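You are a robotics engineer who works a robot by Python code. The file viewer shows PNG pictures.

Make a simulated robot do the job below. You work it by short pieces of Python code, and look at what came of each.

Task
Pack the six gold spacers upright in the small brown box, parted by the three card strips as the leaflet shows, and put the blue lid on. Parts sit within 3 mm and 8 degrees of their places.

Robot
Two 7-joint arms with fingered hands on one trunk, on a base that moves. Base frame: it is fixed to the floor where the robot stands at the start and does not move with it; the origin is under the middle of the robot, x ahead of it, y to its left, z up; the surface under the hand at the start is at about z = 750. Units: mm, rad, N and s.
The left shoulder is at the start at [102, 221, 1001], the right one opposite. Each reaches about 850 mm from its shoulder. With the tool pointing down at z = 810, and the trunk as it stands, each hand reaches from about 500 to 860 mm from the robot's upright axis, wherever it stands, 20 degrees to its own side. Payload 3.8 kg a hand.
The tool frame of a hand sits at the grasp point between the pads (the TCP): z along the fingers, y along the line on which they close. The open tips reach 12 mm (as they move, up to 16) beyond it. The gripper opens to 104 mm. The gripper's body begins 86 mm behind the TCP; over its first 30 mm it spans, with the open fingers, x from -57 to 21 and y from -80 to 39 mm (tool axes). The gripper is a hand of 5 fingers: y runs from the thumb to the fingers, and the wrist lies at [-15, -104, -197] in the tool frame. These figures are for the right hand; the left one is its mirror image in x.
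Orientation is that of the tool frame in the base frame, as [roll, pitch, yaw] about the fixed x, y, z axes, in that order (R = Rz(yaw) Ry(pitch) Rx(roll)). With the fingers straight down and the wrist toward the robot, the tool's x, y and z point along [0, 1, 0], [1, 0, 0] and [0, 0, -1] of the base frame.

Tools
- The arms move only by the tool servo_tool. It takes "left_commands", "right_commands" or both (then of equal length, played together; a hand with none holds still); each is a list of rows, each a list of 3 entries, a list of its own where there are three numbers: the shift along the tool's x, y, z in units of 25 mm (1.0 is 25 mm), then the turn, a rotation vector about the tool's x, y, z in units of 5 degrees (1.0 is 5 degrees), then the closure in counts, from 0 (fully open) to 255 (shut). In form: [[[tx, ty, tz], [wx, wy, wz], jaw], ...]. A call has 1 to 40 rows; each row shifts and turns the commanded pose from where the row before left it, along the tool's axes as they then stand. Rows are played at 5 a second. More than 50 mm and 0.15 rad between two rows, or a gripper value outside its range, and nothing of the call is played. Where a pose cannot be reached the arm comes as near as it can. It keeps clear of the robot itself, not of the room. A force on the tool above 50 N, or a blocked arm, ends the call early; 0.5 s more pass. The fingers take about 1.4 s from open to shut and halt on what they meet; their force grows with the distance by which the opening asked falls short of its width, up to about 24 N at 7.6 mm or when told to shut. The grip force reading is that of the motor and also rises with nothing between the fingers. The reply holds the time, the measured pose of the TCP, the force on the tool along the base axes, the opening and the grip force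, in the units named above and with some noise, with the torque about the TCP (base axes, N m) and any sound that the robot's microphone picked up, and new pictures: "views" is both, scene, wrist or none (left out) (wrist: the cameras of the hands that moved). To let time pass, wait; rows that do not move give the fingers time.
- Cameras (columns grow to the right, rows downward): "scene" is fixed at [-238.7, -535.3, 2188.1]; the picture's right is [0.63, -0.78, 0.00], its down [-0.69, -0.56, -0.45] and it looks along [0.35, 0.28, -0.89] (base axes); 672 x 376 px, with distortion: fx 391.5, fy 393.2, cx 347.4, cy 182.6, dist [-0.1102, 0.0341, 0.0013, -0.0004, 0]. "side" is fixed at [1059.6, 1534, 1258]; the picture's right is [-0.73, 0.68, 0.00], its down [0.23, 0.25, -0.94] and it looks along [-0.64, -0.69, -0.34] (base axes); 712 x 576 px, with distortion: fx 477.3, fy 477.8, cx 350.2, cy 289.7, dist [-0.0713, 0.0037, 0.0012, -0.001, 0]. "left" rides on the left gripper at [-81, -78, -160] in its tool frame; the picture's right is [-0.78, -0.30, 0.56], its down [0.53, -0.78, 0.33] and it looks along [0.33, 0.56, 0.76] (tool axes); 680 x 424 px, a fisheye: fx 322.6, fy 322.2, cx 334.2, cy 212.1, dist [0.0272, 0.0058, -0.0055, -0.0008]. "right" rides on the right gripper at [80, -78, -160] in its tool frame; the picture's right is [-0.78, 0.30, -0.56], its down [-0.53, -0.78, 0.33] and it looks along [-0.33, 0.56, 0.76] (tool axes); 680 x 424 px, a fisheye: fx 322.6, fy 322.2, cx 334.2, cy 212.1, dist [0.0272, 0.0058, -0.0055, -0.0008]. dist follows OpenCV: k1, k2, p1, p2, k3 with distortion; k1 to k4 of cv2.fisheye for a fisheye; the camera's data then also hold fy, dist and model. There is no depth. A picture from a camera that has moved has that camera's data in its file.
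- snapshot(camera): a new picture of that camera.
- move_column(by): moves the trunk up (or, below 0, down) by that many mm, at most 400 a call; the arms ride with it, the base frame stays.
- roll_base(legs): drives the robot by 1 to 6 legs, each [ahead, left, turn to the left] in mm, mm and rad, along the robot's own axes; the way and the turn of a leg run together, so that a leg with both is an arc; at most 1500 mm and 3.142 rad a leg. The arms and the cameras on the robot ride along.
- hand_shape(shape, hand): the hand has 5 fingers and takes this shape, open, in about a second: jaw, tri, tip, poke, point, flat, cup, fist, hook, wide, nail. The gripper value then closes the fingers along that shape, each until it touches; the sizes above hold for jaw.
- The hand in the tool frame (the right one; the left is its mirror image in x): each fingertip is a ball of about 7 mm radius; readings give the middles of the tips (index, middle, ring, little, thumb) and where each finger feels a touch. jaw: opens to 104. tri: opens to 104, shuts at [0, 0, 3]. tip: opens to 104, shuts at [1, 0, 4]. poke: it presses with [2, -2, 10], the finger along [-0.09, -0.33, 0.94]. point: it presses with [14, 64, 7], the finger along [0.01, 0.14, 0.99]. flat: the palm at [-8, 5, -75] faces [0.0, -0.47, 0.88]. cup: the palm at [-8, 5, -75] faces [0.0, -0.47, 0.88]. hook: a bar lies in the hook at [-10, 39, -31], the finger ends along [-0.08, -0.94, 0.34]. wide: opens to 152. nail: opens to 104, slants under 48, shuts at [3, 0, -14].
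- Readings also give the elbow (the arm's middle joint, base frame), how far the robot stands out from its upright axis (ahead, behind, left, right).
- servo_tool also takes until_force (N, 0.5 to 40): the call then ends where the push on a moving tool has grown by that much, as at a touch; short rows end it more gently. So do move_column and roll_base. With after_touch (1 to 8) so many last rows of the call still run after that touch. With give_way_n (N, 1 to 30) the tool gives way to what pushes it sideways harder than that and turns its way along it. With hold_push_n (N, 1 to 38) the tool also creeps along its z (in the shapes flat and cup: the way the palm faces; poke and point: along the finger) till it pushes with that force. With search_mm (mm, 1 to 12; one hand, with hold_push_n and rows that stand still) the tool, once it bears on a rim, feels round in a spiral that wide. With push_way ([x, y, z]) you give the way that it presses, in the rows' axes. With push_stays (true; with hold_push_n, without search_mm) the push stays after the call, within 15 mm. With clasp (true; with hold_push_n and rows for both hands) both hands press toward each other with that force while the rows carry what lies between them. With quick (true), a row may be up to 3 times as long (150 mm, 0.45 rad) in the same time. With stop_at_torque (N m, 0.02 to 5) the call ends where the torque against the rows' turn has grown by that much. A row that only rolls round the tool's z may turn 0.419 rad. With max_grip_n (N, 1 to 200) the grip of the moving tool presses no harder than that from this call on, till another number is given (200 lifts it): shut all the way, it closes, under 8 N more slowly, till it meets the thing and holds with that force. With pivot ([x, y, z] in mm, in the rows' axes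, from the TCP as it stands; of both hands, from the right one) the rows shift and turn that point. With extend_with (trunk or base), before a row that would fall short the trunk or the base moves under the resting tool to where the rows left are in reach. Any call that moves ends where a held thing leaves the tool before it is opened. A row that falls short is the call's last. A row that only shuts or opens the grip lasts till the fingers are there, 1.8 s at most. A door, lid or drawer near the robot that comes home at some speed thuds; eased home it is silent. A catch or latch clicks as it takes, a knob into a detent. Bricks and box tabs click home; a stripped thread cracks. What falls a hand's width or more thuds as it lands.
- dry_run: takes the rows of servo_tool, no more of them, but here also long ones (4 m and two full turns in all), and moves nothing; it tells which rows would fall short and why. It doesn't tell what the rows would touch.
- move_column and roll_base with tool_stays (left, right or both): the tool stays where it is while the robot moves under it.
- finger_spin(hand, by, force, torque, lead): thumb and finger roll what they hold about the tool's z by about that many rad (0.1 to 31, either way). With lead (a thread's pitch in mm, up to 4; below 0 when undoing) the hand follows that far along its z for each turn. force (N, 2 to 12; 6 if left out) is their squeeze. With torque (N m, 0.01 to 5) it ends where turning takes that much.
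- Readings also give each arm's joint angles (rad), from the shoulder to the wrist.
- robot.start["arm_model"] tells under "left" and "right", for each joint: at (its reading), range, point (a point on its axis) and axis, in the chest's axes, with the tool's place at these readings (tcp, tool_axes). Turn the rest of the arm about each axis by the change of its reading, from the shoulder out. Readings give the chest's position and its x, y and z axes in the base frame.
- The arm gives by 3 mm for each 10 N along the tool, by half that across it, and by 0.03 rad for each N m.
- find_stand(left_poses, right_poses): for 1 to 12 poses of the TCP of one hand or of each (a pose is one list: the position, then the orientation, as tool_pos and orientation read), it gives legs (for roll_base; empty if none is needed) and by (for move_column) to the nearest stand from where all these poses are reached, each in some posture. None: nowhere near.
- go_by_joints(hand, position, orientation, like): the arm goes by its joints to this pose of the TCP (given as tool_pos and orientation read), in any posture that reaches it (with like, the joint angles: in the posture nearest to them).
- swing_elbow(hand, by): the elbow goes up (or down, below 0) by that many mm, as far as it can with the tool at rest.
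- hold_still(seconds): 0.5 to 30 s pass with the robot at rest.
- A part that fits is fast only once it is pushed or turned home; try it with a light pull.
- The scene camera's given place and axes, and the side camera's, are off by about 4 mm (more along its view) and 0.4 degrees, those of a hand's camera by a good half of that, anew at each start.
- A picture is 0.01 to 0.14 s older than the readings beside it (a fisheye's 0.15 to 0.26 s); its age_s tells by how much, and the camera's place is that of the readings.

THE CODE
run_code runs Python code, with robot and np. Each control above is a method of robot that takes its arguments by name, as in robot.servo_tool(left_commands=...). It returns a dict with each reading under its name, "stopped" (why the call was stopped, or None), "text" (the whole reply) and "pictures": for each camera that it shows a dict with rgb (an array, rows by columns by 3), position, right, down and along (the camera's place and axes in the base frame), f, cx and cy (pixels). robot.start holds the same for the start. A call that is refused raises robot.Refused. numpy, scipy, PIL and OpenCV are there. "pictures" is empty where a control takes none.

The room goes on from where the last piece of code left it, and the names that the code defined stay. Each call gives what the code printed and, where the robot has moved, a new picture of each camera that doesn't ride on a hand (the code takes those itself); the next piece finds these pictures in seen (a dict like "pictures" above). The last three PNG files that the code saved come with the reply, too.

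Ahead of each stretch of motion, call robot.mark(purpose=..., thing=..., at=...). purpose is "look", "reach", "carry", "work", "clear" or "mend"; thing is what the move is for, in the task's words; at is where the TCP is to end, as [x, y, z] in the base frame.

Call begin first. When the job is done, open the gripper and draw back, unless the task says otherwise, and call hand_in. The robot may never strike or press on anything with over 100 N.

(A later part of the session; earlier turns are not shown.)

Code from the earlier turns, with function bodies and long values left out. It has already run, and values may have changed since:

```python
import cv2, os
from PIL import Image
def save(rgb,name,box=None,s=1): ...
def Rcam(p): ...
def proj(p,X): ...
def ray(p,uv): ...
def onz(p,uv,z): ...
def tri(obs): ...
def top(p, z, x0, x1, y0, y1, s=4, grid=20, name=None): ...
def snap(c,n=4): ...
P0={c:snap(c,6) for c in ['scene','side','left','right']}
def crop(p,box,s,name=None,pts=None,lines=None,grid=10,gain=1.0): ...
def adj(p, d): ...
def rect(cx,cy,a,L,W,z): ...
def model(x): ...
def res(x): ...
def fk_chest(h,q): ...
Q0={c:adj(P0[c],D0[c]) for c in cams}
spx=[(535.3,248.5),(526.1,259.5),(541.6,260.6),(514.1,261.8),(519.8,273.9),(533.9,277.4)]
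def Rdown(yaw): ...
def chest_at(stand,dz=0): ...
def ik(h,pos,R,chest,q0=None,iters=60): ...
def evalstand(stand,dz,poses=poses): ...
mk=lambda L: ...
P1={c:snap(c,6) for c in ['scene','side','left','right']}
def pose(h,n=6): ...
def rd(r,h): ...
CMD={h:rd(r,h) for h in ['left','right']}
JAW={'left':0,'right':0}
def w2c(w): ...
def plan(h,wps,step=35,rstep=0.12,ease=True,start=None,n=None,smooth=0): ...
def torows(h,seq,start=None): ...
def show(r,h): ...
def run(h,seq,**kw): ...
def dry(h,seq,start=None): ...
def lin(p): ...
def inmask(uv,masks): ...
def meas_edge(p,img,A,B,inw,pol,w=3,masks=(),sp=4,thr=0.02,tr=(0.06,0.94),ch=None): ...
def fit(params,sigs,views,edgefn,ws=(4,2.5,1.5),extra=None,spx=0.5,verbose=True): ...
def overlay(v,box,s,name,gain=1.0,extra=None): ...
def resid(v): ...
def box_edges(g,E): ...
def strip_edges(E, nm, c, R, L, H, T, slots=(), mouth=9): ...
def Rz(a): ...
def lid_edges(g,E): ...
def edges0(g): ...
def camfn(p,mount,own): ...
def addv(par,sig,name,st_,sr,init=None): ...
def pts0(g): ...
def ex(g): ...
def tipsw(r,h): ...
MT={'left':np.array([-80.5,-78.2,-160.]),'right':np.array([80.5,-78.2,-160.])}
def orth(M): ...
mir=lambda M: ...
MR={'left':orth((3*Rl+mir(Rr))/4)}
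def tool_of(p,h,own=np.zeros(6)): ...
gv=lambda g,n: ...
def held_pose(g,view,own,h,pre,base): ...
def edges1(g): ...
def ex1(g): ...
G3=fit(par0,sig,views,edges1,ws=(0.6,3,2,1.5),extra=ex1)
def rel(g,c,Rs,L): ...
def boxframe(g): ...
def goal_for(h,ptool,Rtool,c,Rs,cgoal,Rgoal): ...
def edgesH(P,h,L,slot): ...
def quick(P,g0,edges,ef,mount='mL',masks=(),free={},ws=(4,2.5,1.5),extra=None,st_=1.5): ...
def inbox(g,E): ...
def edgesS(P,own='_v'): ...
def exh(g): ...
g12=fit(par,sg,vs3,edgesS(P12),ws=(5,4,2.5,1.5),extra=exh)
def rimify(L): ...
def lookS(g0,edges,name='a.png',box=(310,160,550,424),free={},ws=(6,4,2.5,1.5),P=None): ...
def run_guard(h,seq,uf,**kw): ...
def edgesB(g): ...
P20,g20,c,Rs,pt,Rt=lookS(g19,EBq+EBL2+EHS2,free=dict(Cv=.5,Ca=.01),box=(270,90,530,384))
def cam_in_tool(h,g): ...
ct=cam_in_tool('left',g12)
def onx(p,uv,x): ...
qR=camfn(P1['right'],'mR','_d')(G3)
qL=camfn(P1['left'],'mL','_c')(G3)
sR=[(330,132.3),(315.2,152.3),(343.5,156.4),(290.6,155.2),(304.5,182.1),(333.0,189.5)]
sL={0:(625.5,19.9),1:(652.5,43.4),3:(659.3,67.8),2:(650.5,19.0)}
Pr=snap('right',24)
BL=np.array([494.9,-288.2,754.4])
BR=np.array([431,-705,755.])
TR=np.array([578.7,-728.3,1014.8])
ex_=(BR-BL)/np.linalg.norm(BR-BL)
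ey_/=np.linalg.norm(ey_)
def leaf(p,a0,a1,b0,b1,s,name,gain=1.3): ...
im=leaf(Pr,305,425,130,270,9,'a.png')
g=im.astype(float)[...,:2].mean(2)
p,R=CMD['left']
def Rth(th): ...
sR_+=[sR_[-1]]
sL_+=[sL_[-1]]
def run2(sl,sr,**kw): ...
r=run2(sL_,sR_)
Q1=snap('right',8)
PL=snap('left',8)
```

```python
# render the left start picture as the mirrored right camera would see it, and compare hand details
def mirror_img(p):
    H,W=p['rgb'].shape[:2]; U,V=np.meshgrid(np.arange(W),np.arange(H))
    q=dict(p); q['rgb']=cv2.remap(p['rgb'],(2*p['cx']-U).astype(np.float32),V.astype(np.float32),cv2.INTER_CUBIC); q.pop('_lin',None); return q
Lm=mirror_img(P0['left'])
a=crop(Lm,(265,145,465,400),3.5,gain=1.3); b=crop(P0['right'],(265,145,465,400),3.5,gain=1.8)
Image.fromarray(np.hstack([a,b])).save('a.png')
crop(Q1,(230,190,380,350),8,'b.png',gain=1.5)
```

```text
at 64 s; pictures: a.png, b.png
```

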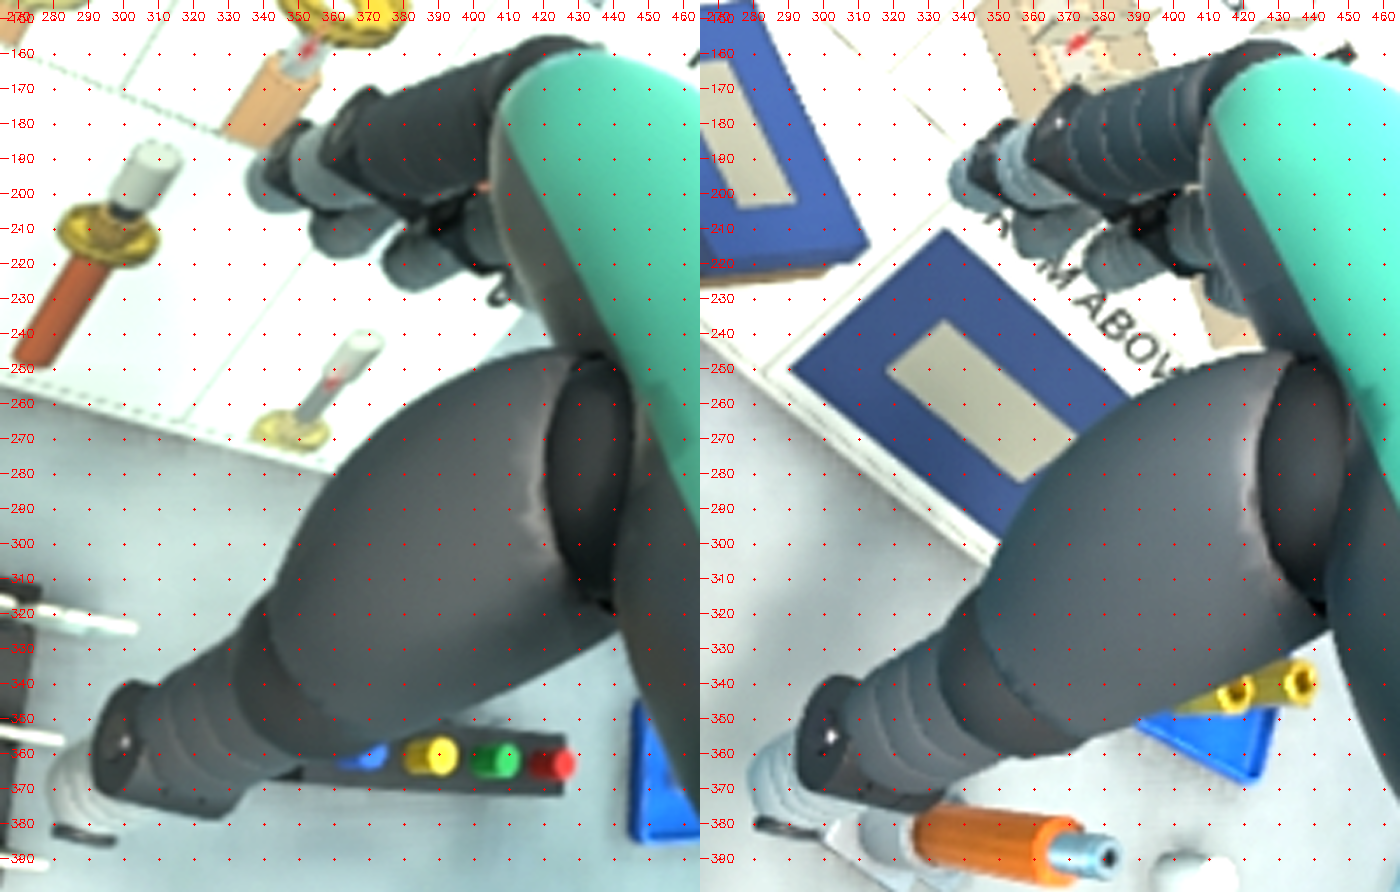

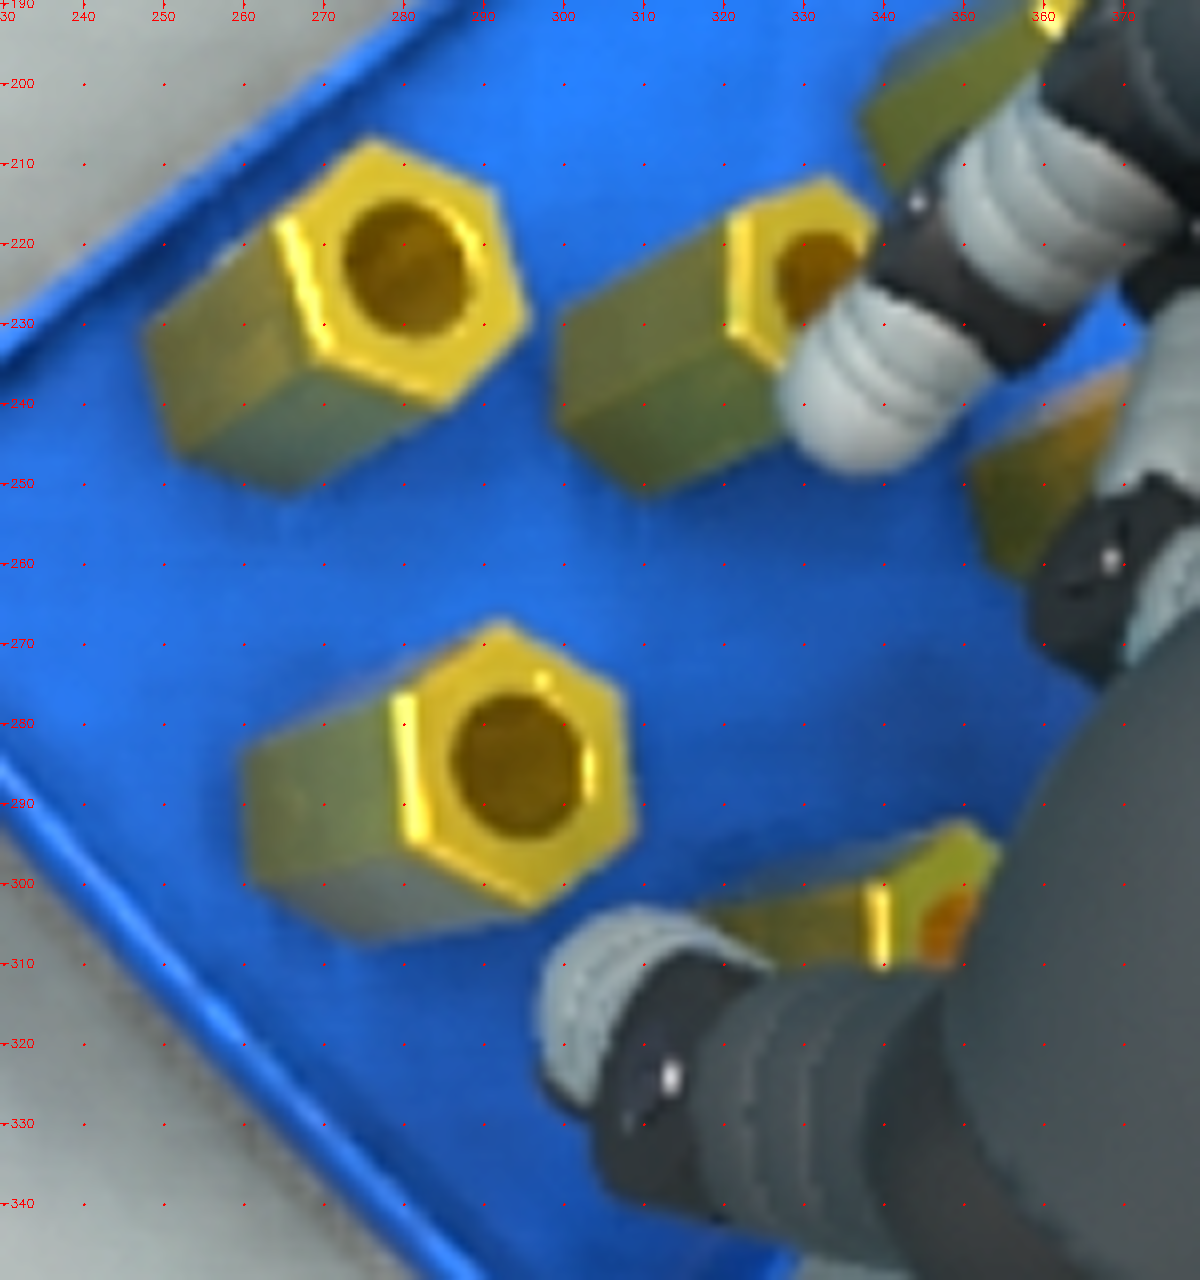

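```python
YB=(.45,.45,-.6)
def hex_edges(E,nm,c,R,AF,H,ch=1.0,rh=7.):
    # c: middle of the top; R columns: a flat's normal, across, up
    n0,n1,up=R.T; rc=AF/np.sqrt(3)
    V=[c-up*ch+rc*(np.cos(a)*n0+np.sin(a)*n1) for a in np.radians(np.arange(6)*60-30)]
    for i in range(6):
        a=np.radians(60*i); n=np.cos(a)*n0+np.sin(a)*n1; j=(i+1)%6
        E['%s_t%d'%(nm,i)]=(V[i],V[j],-n,1)
        E['%s_b%d'%(nm,i)]=(V[i]-up*(H-ch-.3),V[j]-up*(H-ch-.3),up,0)
        E['%s_v%d'%(nm,i)]=(V[i],V[i]-up*(H-ch),c-up*ch-V[i],0)
    for i in range(8):
        a=np.radians(45*i); n=np.cos(a)*n0+np.sin(a)*n1; t=np.cross(up,n)
        E['%s_h%d'%(nm,i)]=(c+n*rh-t*.5,c+n*rh+t*.5,n,1)
def hex_list(nm,c,R,cam,bottom=True,vert=True,hole=True,blue=True):
    n0,n1,up=R.T; d=np.array(cam)-c; f=[(np.cos(a)*n0+np.sin(a)*n1)@d-12>0 for a in np.radians(np.arange(6)*60)]; L=[]
    for i in range(6):
        L.append(('%s_t%d'%(nm,i),dict(tr=(.2,.8),sp=3,pol=1,ch=(.5,.45,0))))
        if f[i] and bottom: L.append(('%s_b%d'%(nm,i),dict(tr=(.2,.8),sp=3,**(dict(pol=1,ch=YB) if blue else {}))))
        if f[i]!=f[i-1] and vert: L.append(('%s_v%d'%(nm,i),dict(tr=(.15,.85),sp=3,**(dict(pol=1,ch=YB) if blue else {}))))
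    if hole: L+=[('%s_h%d'%(nm,i),dict(tr=(.4,.6),sp=3)) for i in range(8)]
    return L
def sp_pose(g,i): return np.array([g['px%d'%i],g['py%d'%i],g['pz']]),Rz(g['pa%d'%i])
def edgesT(g):
    E={}
    for i in range(6): hex_edges(E,'s%d'%i,*sp_pose(g,i),g['AF'],g['pH'],1.0,g['rh'])
    return E
# hand details seen by both cameras (mirror images)
HF=[((335.3,197),(335.8,197),223),((344,205.3),(344.5,205.3),223),((383,228),(383.5,227.5),240),((300,356.7),(302,355),160),((280,382),(280.5,379.7),185),((423,155),(424,156.3),150),((420.3,278),(424,279),100),((440,319),(443,321.5),100)]
cl=cam_in_tool('left',g12)
HX=[(cl['position']+ray(cl,(668.4-a[0],a[1]))*d)*[-1,1,1] for a,b,d in HF]
def exR(g):
    cr=cam_in_tool('right',g); return list(((proj(cr,np.array(HX))-np.array([b for a,b,d in HF]))/1.2).ravel())
gT=dict(g20); sgT={}
for i,(x,y,a) in enumerate([(544,-824,30),(484,-816,3),(517,-865,20),(448,-783,30),(421,-822,17),(442,-871,5)]):
    gT.update({'px%d'%i:x,'py%d'%i:y,'pa%d'%i:np.radians(a)}); sgT.update({'px%d'%i:4,'py%d'%i:4,'pa%d'%i:.15})
gT.update(pz=795.,AF=23.6,pH=38.5,rh=7.); sgT.update(pz=4,AF=1,pH=3,rh=1)
addv(gT,sgT,'mR',1.5,.003); addv(gT,sgT,'_r',1.2,.0012); addv(gT,sgT,'_s',1.2,.0012)
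maskR=[(326,235),(334,222),(345,205),(360,190),(420,150),(680,150),(680,424),(330,424),(294,320),(300,300),(350,300),(358,275),(356,255),(345,252),(332,252)]
vT=[dict(p=Q1,cam=camfn(Q1,'mR','_r'),masks=[maskR],edges=sum([hex_list('s%d'%i,*sp_pose(gT,i),Q1['position']) for i in [1,3,4]],[])),
    dict(p=P1['right'],cam=camfn(P1['right'],'mR','_s'),masks=[[(335,185),(345,175),(400,170),(400,230),(335,205)]],edges=sum([hex_list('s%d'%i,*sp_pose(gT,i),P1['right']['position'],hole=False) for i in range(6)],[]))]
ctr={0:{3:(280.4,223.1),4:(294.2,285.3)},1:dict(enumerate(sR))}
def exT(g):
    r=exR(g)
    for k,o in ctr.items():
        q=vT[k]['cam'](g)
        for i,uv in o.items(): r+=list((proj(q,sp_pose(g,i)[0])-uv)/0.6)
    r.append((g['pz']-g['pH']-756.5)/2.0)
    return r
gT1=fit(gT,sgT,vT,edgesT,ws=(0.5,3,2,1.5),extra=exT)
overlay(vT[0],(230,190,380,350),8,'a.png',1.4); overlay(vT[1],(260,115,360,215),10,'b.png',1.4)
pt,Rt=tool_of(Q1,'right',gv(gT1,'_r')); print(pt,CMD['right'][0],np.round(exR(gT1),1))
print([np.degrees(gT1['pa%d'%i]).round(1) for i in range(6)])
```

```text
px0 545.1(1.5)  py0 -823.2(1.1)  pa0 0.5(0.1)  px1 484.7(1.2)  py1 -814.8(0.9)  pa1 0.144(0.028)  px2 517.2(1.4)  py2 -865.0(1.1)  pa2 0.2(0.1)  px3 449.0(1.1)  py3 -782.0(0.9)  pa3 0.481(0.022)  px4 421.4(1.0)  py4 -821.0(0.9)  pa4 0.251(0.030)  px5 441.9(1.2)  py5 -869.5(1.1)  pa5 0.2(0.1)  pz 796.5(1.3)  AF 23.7(0.2)  pH 39.0(0.4)  rh 6.8(0.1)  mR0 -0.2(0.4)  mR1 -3.6(0.4)  mR2 0.3(0.6)  mR3 -0.003(0.002)  mR4 0.003(0.002)  mR5 -0.000(0.002)
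[ 418.7547628  -820.19098675  844.0107031 ] [ 420. -822.  845.] [ 0.5 -0.4  0.4 -0.4  0.2  0.1 -0.5  1.1  0.4  1.3  0.9 -0.6 -0.8  0.
 -0.5 -1.4]
[np.float64(29.3), np.float64(8.2), np.float64(14.1), np.float64(27.6), np.float64(14.4), np.float64(9.4)]
at 64 s; pictures: a.png, b.png
```

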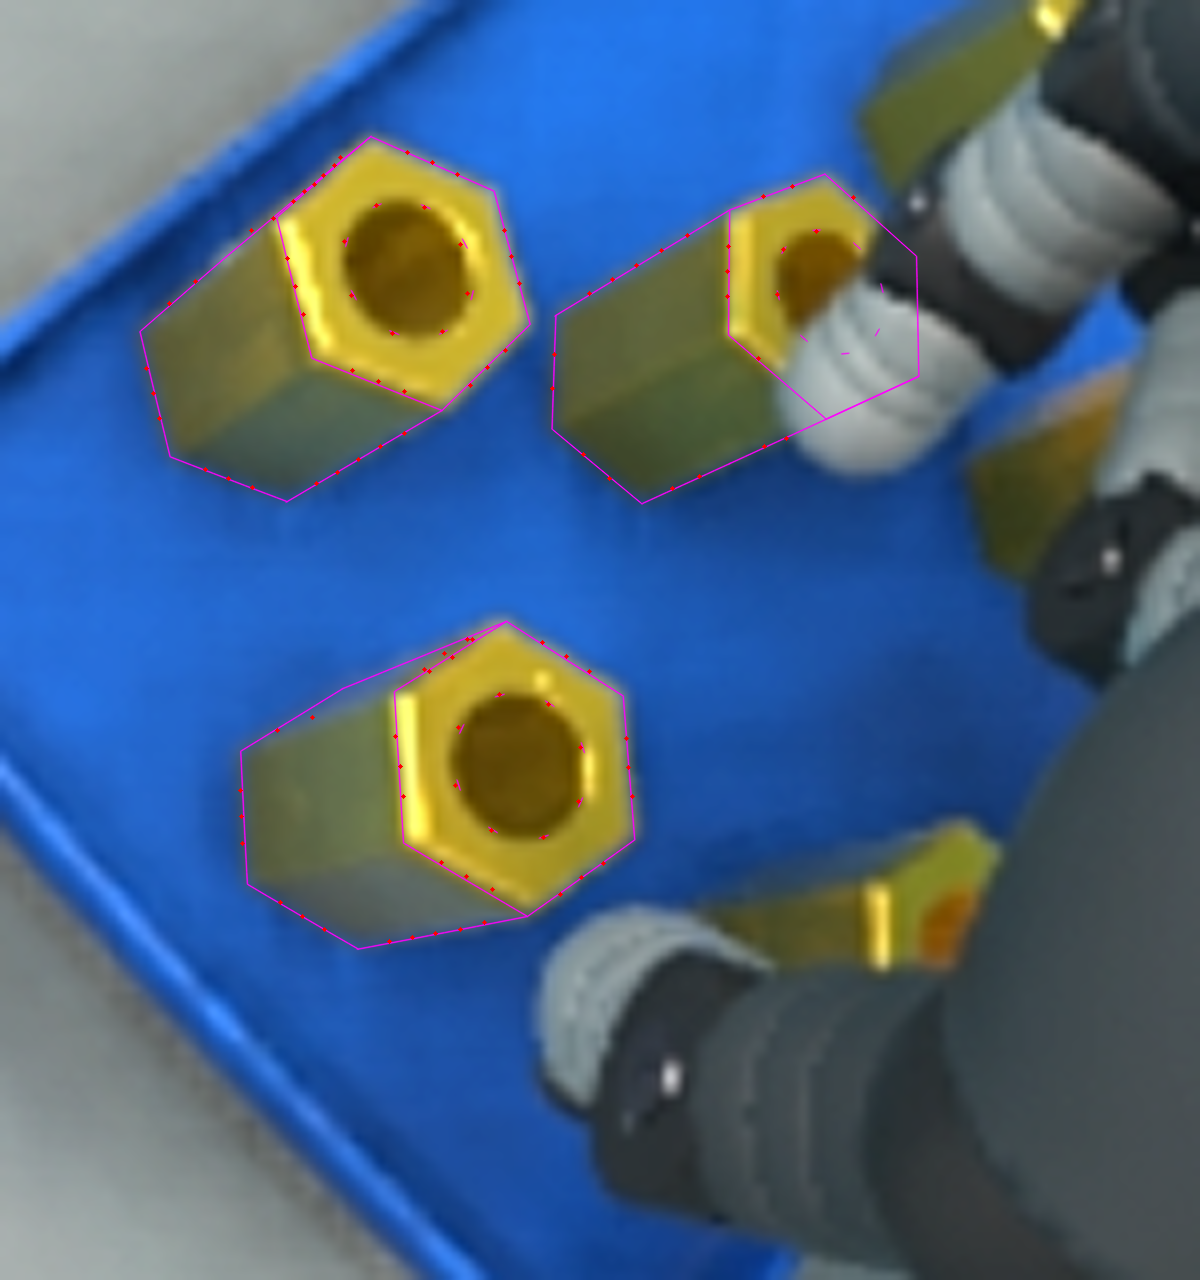

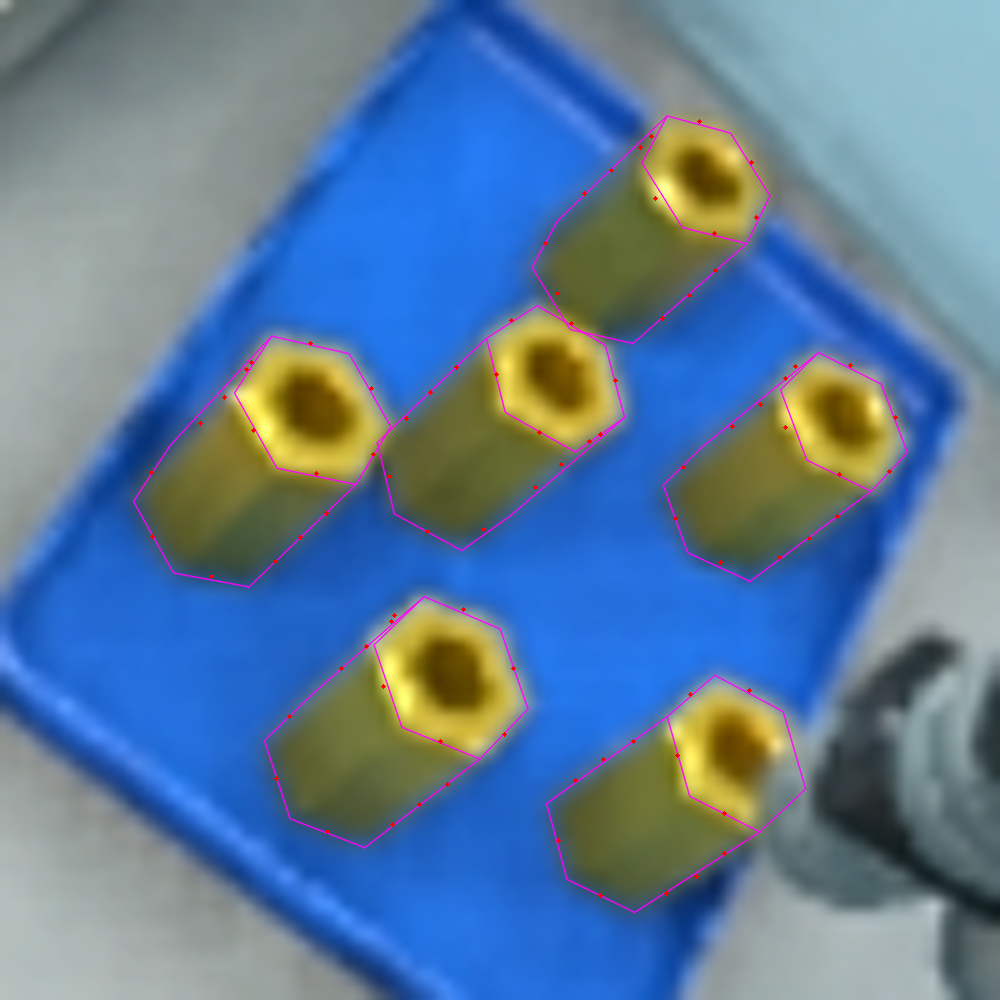

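```python
cr=cam_in_tool('right',gT1); z0=dict(gT1); z0.update({'mR%d'%i:0 for i in range(6)}); c0=cam_in_tool('right',z0)
tp=np.array([[0.3,27.0,3.8],[0.2,-27.8,2.7]])
print(proj(cr,tp),proj(c0,tp))
def circ(p,c,r):
    d=c-p['position']; d/=np.linalg.norm(d); a=np.cross(d,[0,0,1.]); a/=np.linalg.norm(a); b=np.cross(d,a)
    P=[c+r*(np.cos(t)*a+np.sin(t)*b) for t in np.linspace(0,2*np.pi,25)]; return list(zip(P[:-1],P[1:]))
q=dict(cr); q['rgb']=Q1['rgb']; a=crop(q,(285,215,365,340),8,lines=circ(cr,tp[0],7)+circ(cr,tp[1],7),gain=1.5)
q=dict(c0); q['rgb']=Q1['rgb']; b=crop(q,(285,215,365,340),8,lines=circ(c0,tp[0],7)+circ(c0,tp[1],7),gain=1.5)
Image.fromarray(np.hstack([a,b])).save('a.png')
```

```text
[[336.69898156 240.72923705]
 [310.18074571 318.38475755]] [[337.27569057 236.18309329]
 [310.66483939 313.31980092]]
at 64 s; pictures: a.png
```

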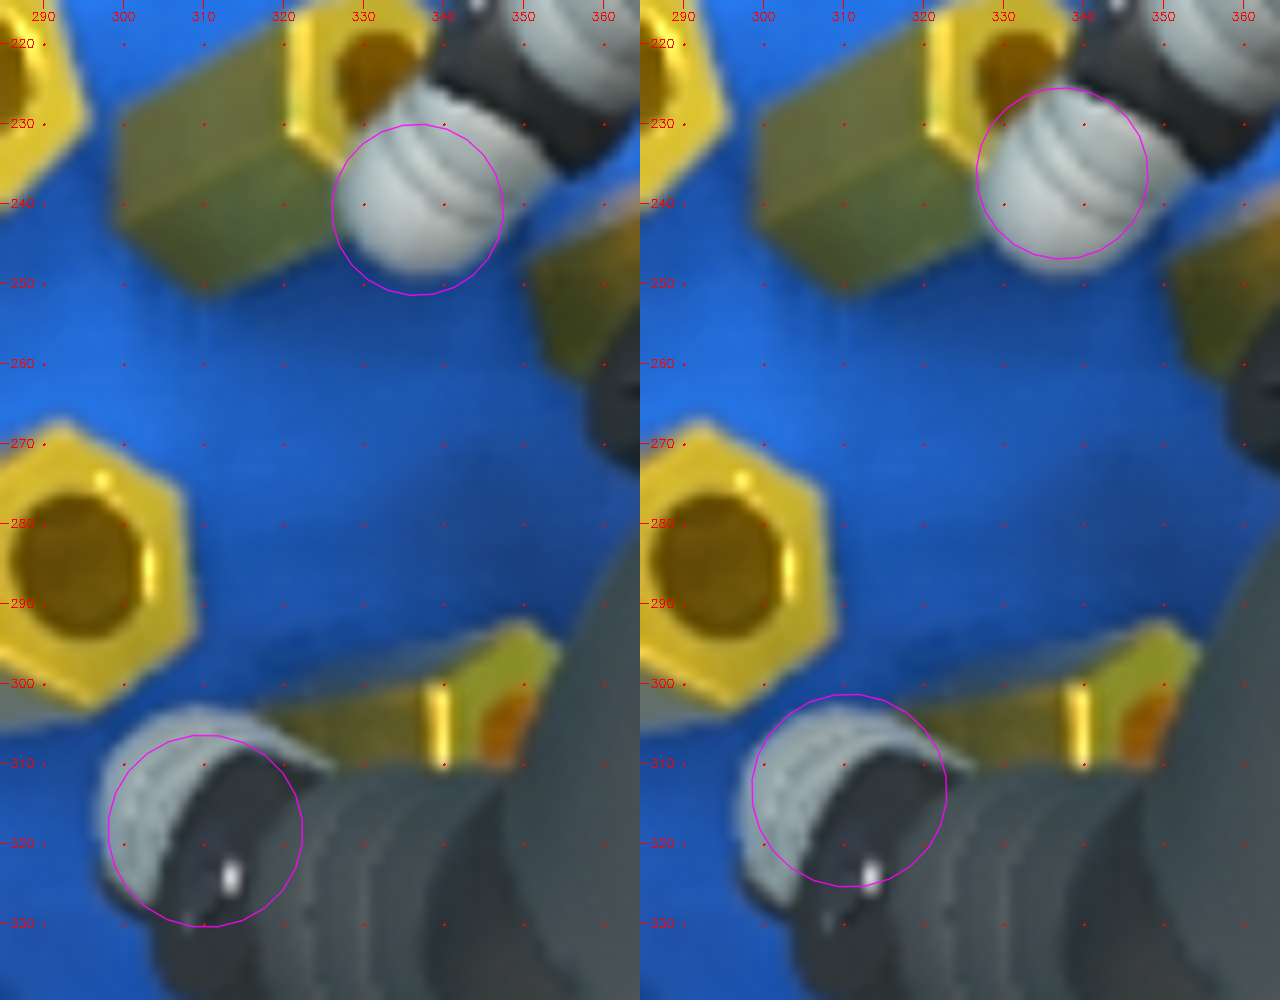

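```python
def exR(g):
    cr=cam_in_tool('right',g); return list(((proj(cr,tp)-np.array([(337.3,238.5),(309.3,315.6)]))/0.9).ravel())
gT1=fit(gT,sgT,vT,edgesT,ws=(0.5,3,2,1.5),extra=exT)
pt,Rt=tool_of(Q1,'right',gv(gT1,'_r')); print(pt,CMD['right'][0],np.round(exR(gT1),1))
c,Rs=sp_pose(gT1,4)
GZ=-1.5   # spacer top in the tool frame at the grasp (ball middles lie at +3.3)
tgt=CMD['right'][0]+(c+[0,0,GZ]-pt)*[1,1,1]; print(tgt)
Rg=Rth(gT1['pa4'])
seq=plan('right',[(tgt+[0,0,20],Rg,w2c(38)),(tgt,None,w2c(35))],step=16)+[(tgt,Rg,w2c(35))]
r=run('right',seq)
Q2=snap('right',8); crop(Q2,(230,190,400,350),7,'b.png',gain=1.5)
```

```text
px0 544.5(1.5)  py0 -823.9(1.1)  pa0 0.5(0.1)  px1 483.9(1.2)  py1 -815.6(1.0)  pa1 0.145(0.028)  px2 516.5(1.4)  py2 -865.7(1.1)  pa2 0.2(0.1)  px3 448.3(1.1)  py3 -782.9(0.9)  pa3 0.482(0.022)  px4 420.8(1.0)  py4 -821.8(0.9)  pa4 0.252(0.030)  px5 441.2(1.2)  py5 -870.3(1.1)  pa5 0.2(0.1)  pz 795.8(1.3)  AF 23.7(0.2)  pH 39.0(0.4)  rh 6.7(0.1)  mR0 0.1(0.6)  mR1 -1.4(0.6)  mR2 1.1(1.2)  mR3 -0.002(0.002)  mR4 0.002(0.002)  mR5 -0.000(0.003)
[ 418.83050573 -819.65430129  844.15175668] [ 420. -822.  845.] [-0.8 -0.5  0.6  0.2]
[ 421.97729415 -824.17605769  795.18587017]
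right t 65.6 stopped None pos [ 422.3 -826.2  794.8] ori [3.14, 0.0, 1.82] err [ 0.3 -2.  -0.4] F [0.0, -0.4, 0.0] T [0.04, -0.01, 0.0] w 35.9 gf 0.1
  tips [[0.0, 25.2, 3.9], [-9.3, -3.7, -47.2], [-24.7, -6.6, -55.3], [-35.5, -9.9, -61.7], [-0.4, -24.3, 2.7]] q [-0.342, 1.62, 0.599, 1.466, 1.868, -0.901, -0.424] elbow [0.1, -812.1, 1012.5] {}
at 66 s; pictures: scene, side, b.png
```

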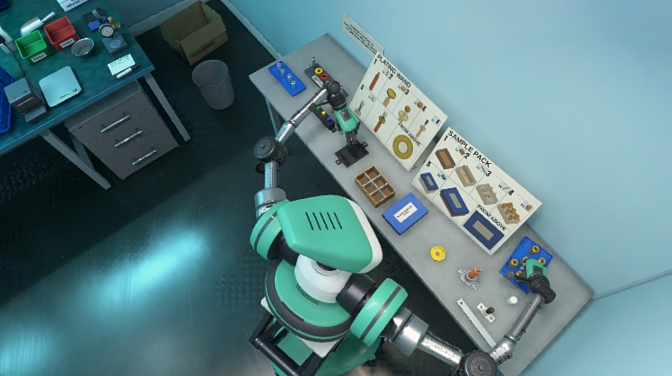

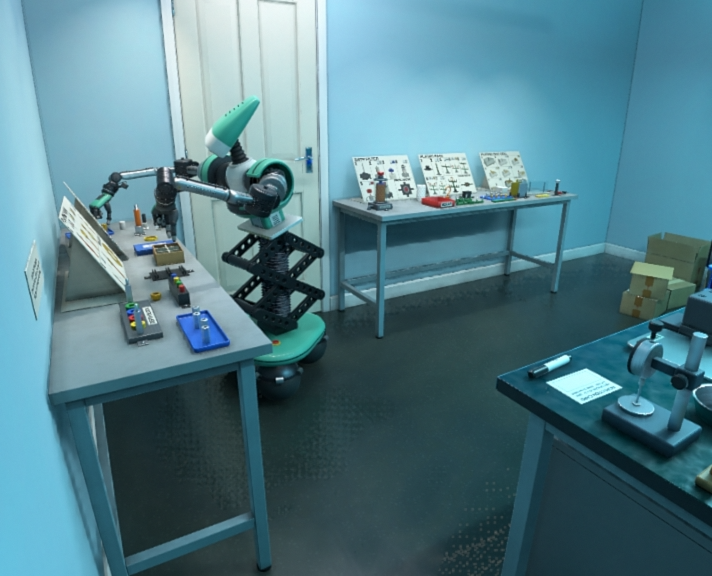

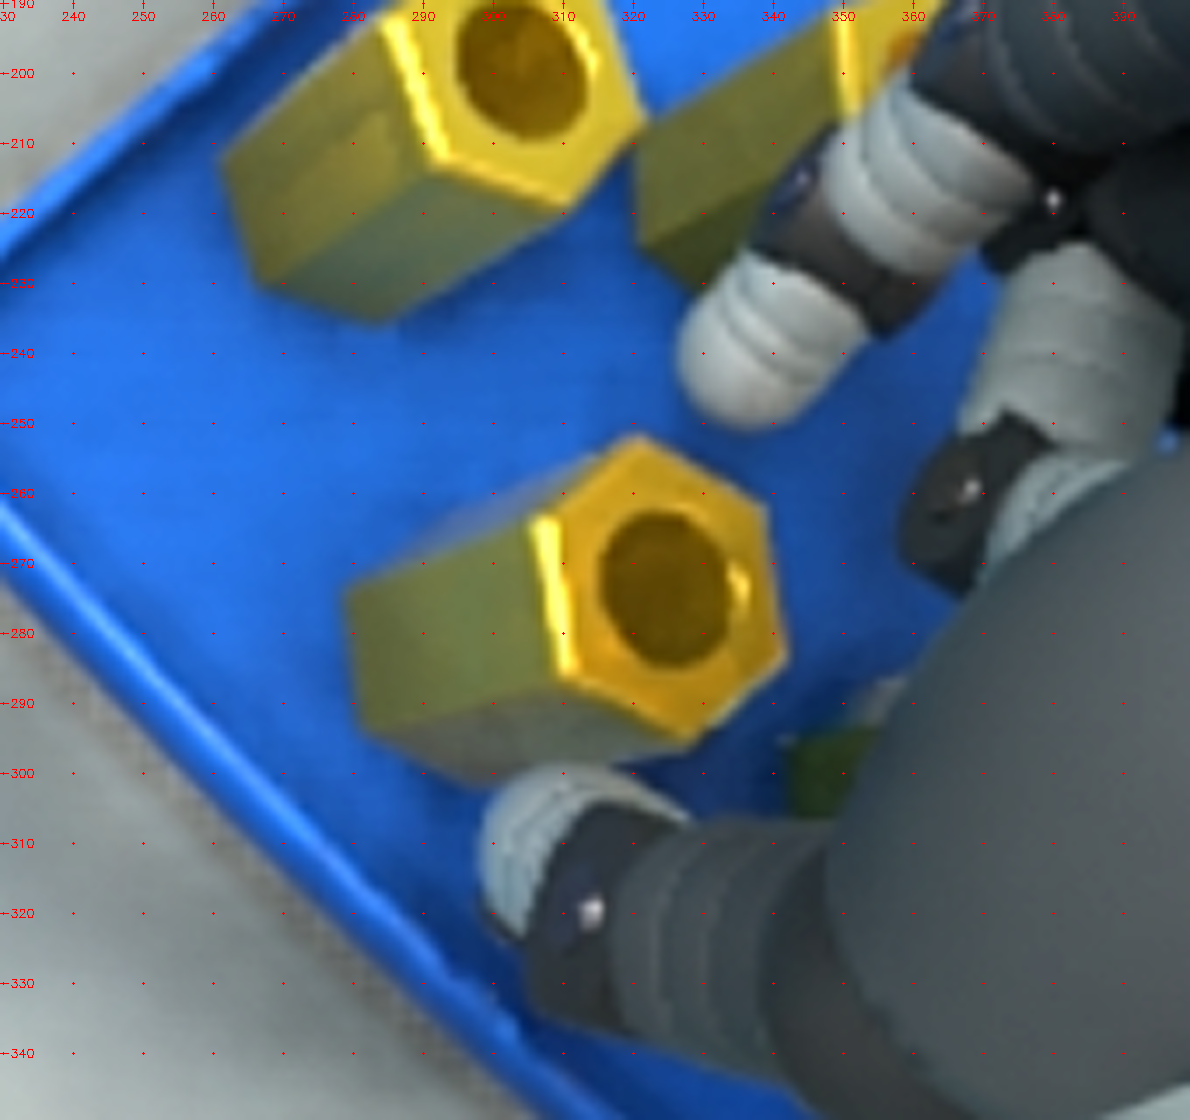

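```python
addv(gT,sgT,'_t',1.2,.0012)
maskR2=[(324,238),(334,222),(345,205),(360,190),(420,150),(680,150),(680,424),(330,424),(294,315),(302,297.5),(325,299),(350,300),(358,275),(356,255),(345,252),(330,251)]
vT=vT[:2]+[dict(p=Q2,cam=camfn(Q2,'mR','_t'),masks=[maskR2],edges=sum([hex_list('s%d'%i,*sp_pose(gT1,i),Q2['position']) for i in [1,3,4]],[]))]
ctr[2]={4:(324.7,273.7),3:(304.2,199.5)}
gT.update({k:gT1[k] for k in gT1 if k[0]=='p' or k in('AF','rh')})
gT2=fit(gT,sgT,vT,edgesT,ws=(0.5,3,2,1.5),extra=exT)
overlay(vT[2],(230,160,400,330),7,'a.png',1.4)
pt,Rt=tool_of(Q2,'right',gv(gT2,'_t')); c,Rs=sp_pose(gT2,4); print(pt,CMD['right'][0],'top in tool',Rt.T@(c-pt),'normal',Rt.T@Rs[:,0])
```

```text
px0 544.4(1.4)  py0 -824.7(1.0)  pa0 0.5(0.1)  px1 483.8(1.1)  py1 -816.4(0.9)  pa1 0.142(0.023)  px2 516.5(1.3)  py2 -866.6(1.0)  pa2 0.2(0.1)  px3 448.2(1.0)  py3 -783.7(0.8)  pa3 0.479(0.016)  px4 420.7(0.9)  py4 -822.6(0.8)  pa4 0.272(0.021)  px5 441.1(1.1)  py5 -870.9(1.0)  pa5 0.2(0.1)  pz 796.0(1.2)  AF 23.7(0.2)  pH 39.1(0.3)  rh 6.7(0.1)  mR0 -0.1(0.6)  mR1 -1.6(0.6)  mR2 0.9(1.2)  mR3 -0.002(0.002)  mR4 0.003(0.002)  mR5 -0.001(0.003)
[ 422.57503033 -824.15086466  794.77135518] [ 421.97729415 -824.17605769  795.18587017] top in tool [ 1.9580264  -1.38919994 -1.21897823] normal [ 0.02060338  0.99978707 -0.00114526]
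at 66 s; pictures: a.png
```

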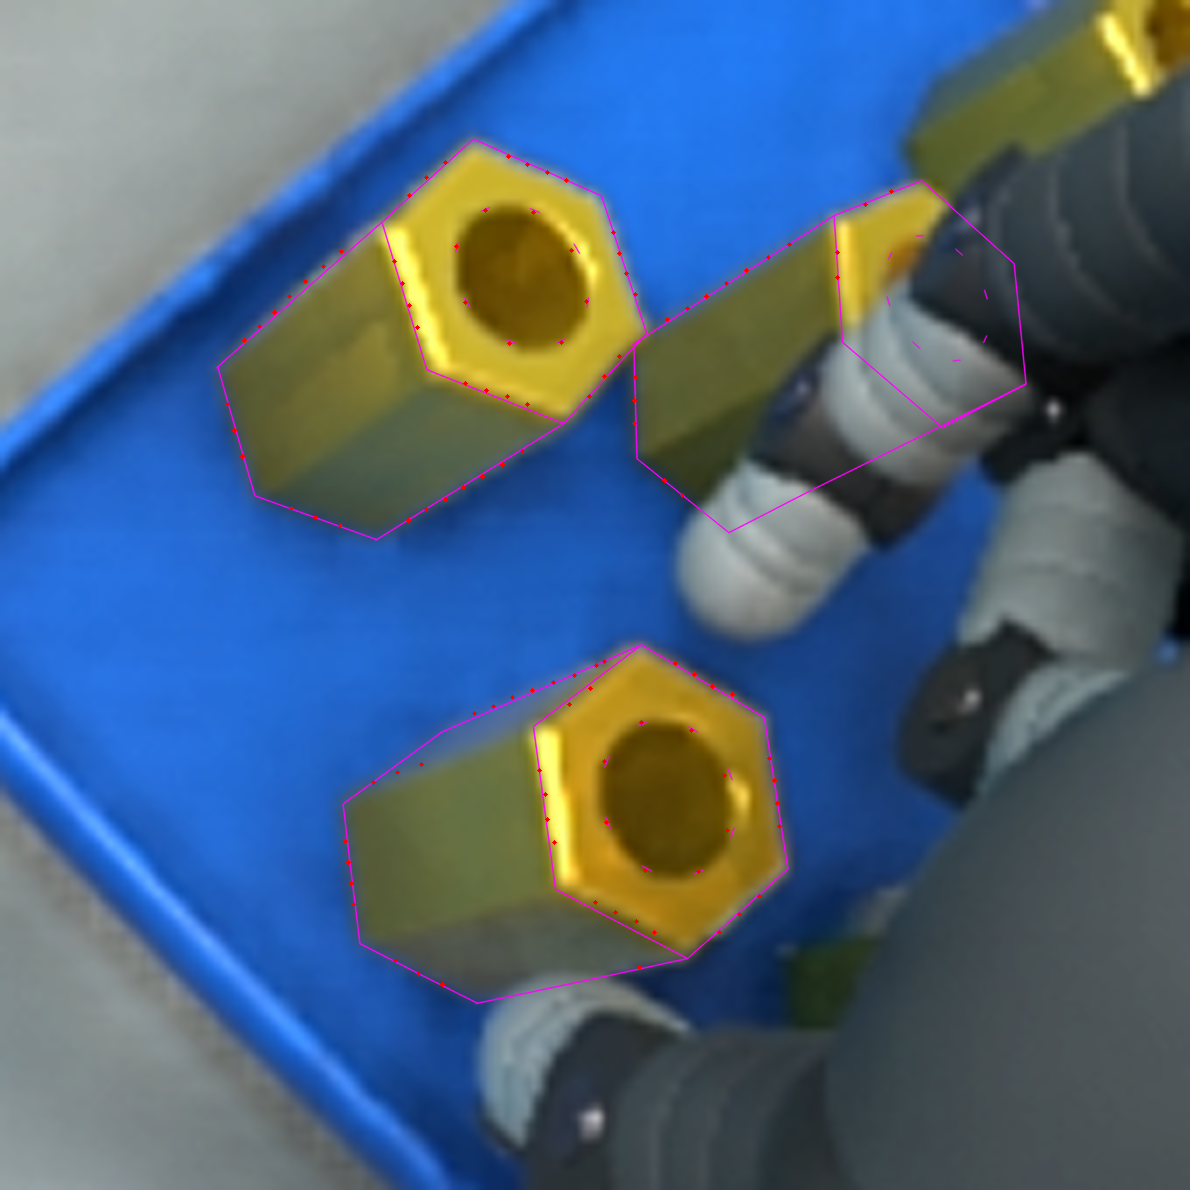

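```python
p,R=CMD['right']; p2=p+R@np.array([1.7,-1.0,0.4])
r=run('right',[(p2,R,w2c(31)),(p2,R,w2c(27)),(p2,R,255),(p2,R,255)],max_grip_n=8)
Q3=snap('right',8); a=crop(Q3,(260,220,370,330),7,gain=1.5)
print(r['right_grip_force'])
if r['right_grip_force']>5:
    robot.mark(purpose='carry',thing='gold spacer 1',at=[413,-145,807])
    seq=[(p2+[0,0,z],R,255) for z in [3,10,22,38,50]]
    r=run('right',seq)
    Q4=snap('right',8); b=crop(Q4,(260,220,370,330),7,gain=1.5)
    Image.fromarray(np.hstack([a,b])).save('a.png')
```

```text
right t 67.5 stopped None pos [ 421.3 -821.7  794.4] ori [3.14, 0.0, 1.82] err [ 0.7  1.1 -0.4] F [0.1, -2.0, 0.1] T [0.0, -0.01, -0.02] w 22.1 gf 8.0
  tips [[0.0, 18.6, 4.9], [-7.6, -3.2, -56.0], [-25.2, -5.9, -63.0], [-36.5, -7.6, -69.5], [-0.4, -17.0, 3.3]] q [-0.337, 1.607, 0.599, 1.482, 1.848, -0.904, -0.412] elbow [-1.8, -810.2, 1010.0] {'left_mean force': [0.13, -0.03, -0.02], 'right_mean force': [-0.24, -0.31, -0.12], 'right_touch': [[0.9, 12.3, 4.0], None, None, None, [0.3, -11.5, 2.3]]}
8.0
right t 68.9 stopped None pos [ 420.1 -822.7  843.4] ori [-3.141, 0.0, 1.818] err [-0.5  0.1 -1.4] F [-0.5, 0.9, -1.1] T [0.0, 0.01, 0.01] w 22.9 gf 7.9
  tips [[-0.1, 18.1, 2.8], [-7.7, -2.7, -59.2], [-24.9, -4.8, -64.9], [-37.1, -5.3, -70.7], [0.1, -17.2, 3.5]] q [-0.251, 1.611, 0.649, 1.475, 1.822, -1.035, -0.377] elbow [-1.9, -808.8, 1017.6] {'right_touch': [[-0.1, 13.6, 2.9], None, None, None, [-0.7, -11.0, 2.7]]}
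at 69 s; pictures: scene, side, a.png
```

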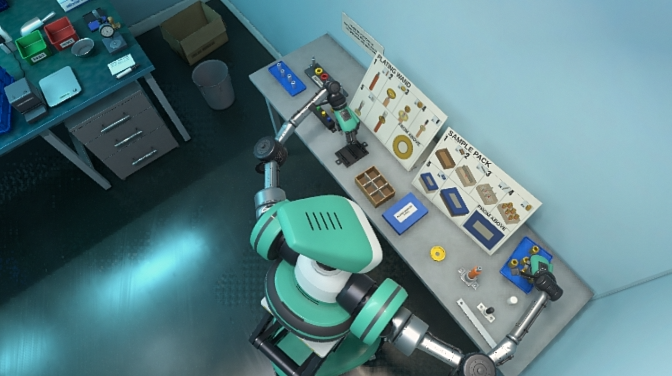

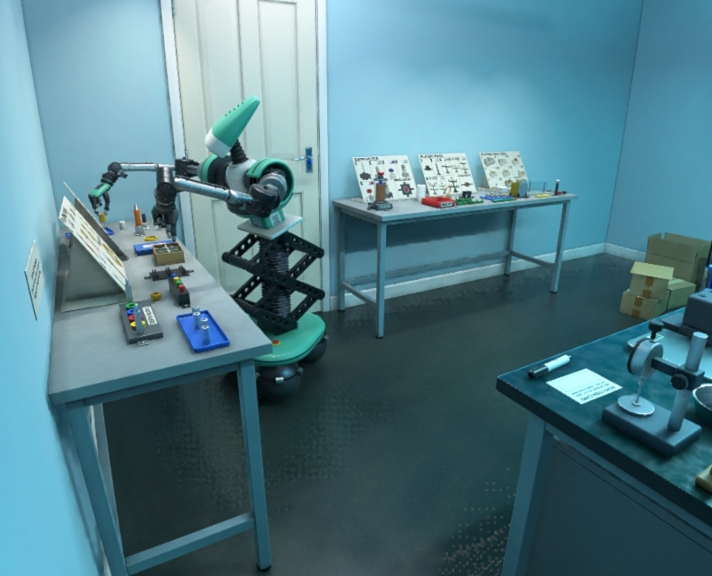

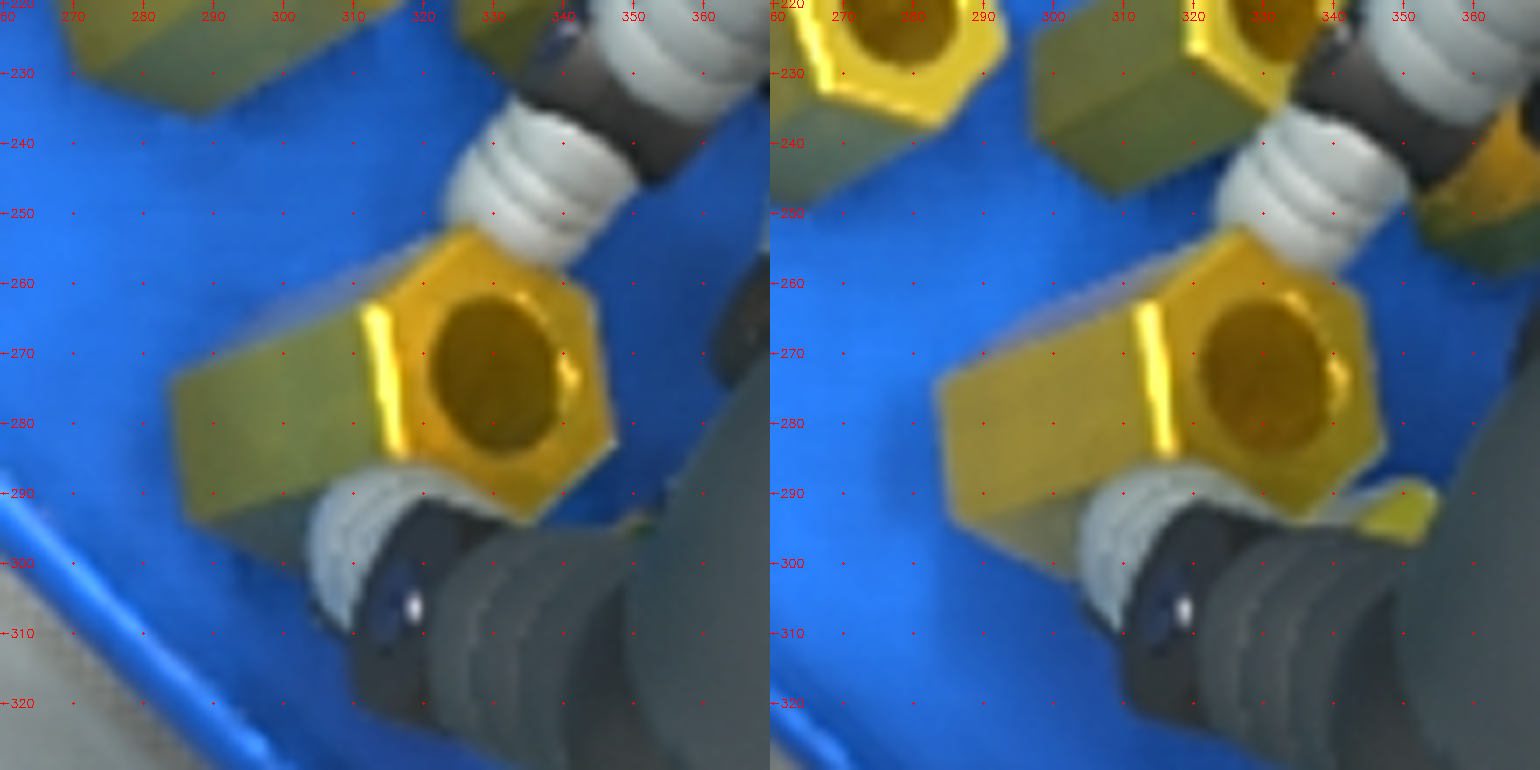

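```python
gB=dict(g20); gB.update({k:gT2[k] for k in gT2 if k[:2]=='mR' or k[0]=='p' or k in('AF','rh')})
gB.update(bx=380.5,by=-185.0,ba=-0.283,Du=0.,Dv=22.5,Da=0.,Lv=-1.,Cv=-24.5)
AL=np.radians(32)
def cell(g,iu,iv):
    o,Rb=boxframe(g); return o+Rb@np.array([23.6*iu,47*iv-0.4,0])
def carry_seq(iu,iv,g,z=813):
    t=cell(g,iu,iv)*[1,1,0]; Rg=Rth(g['ba']+AL); p,R=CMD['right']
    wp=[]
    if p[2]<840: wp.append(([p[0],p[1],850],None,None))
    if p[0]>455: wp.append(((425,-775,860),None,None))
    wp+=[((398,-700,862),None,None),((392,-450,862),Rg,None),(t+[0,0,856],None,None)]
    s=plan('right',wp+[(t+[0,0,835],None,None)],step=42,smooth=0.7)
    s+=[(t+[0,0,zz],Rg,255) for zz in [823,z+2,z,z]]
    return s
seq=carry_seq(-1,1,gB); print(np.array([s[0] for s in seq]).round()); dry('right',seq)
```

```text
[[ 418. -809.  847.]
 [ 413. -781.  851.]
 [ 406. -742.  856.]
 [ 400. -704.  861.]
 [ 397. -665.  862.]
 [ 396. -626.  862.]
 [ 395. -587.  862.]
 [ 394. -547.  862.]
 [ 393. -508.  862.]
 [ 392. -469.  862.]
 [ 391. -430.  862.]
 [ 388. -391.  861.]
 [ 385. -352.  860.]
 [ 383. -312.  859.]
 [ 380. -273.  859.]
 [ 378. -234.  858.]
 [ 375. -195.  857.]
 [ 372. -157.  856.]
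 [ 371. -135.  848.]
 [ 371. -134.  835.]
 [ 371. -134.  823.]
 [ 371. -134.  815.]
 [ 371. -134.  813.]
 [ 371. -134.  813.]]
right hand would fall short: row 15, 16, 17, 18, 19 (row 15: joint 2 at its end (1 is at the shoulder); short by 17.0 mm and 0.0 rad; another posture of the arm reaches the last pose; with extend_with the robot looks for a place from which the rows are in reach)
right fingertips at the last pose, as now bent (base frame): [[388.0, -128.0, 810.0], [370.0, -141.0, 872.0], [373.0, -158.0, 878.0], [376.0, -170.0, 884.0], [355.0, -137.0, 810.0]]
at 69 s; pictures: scene, side
```

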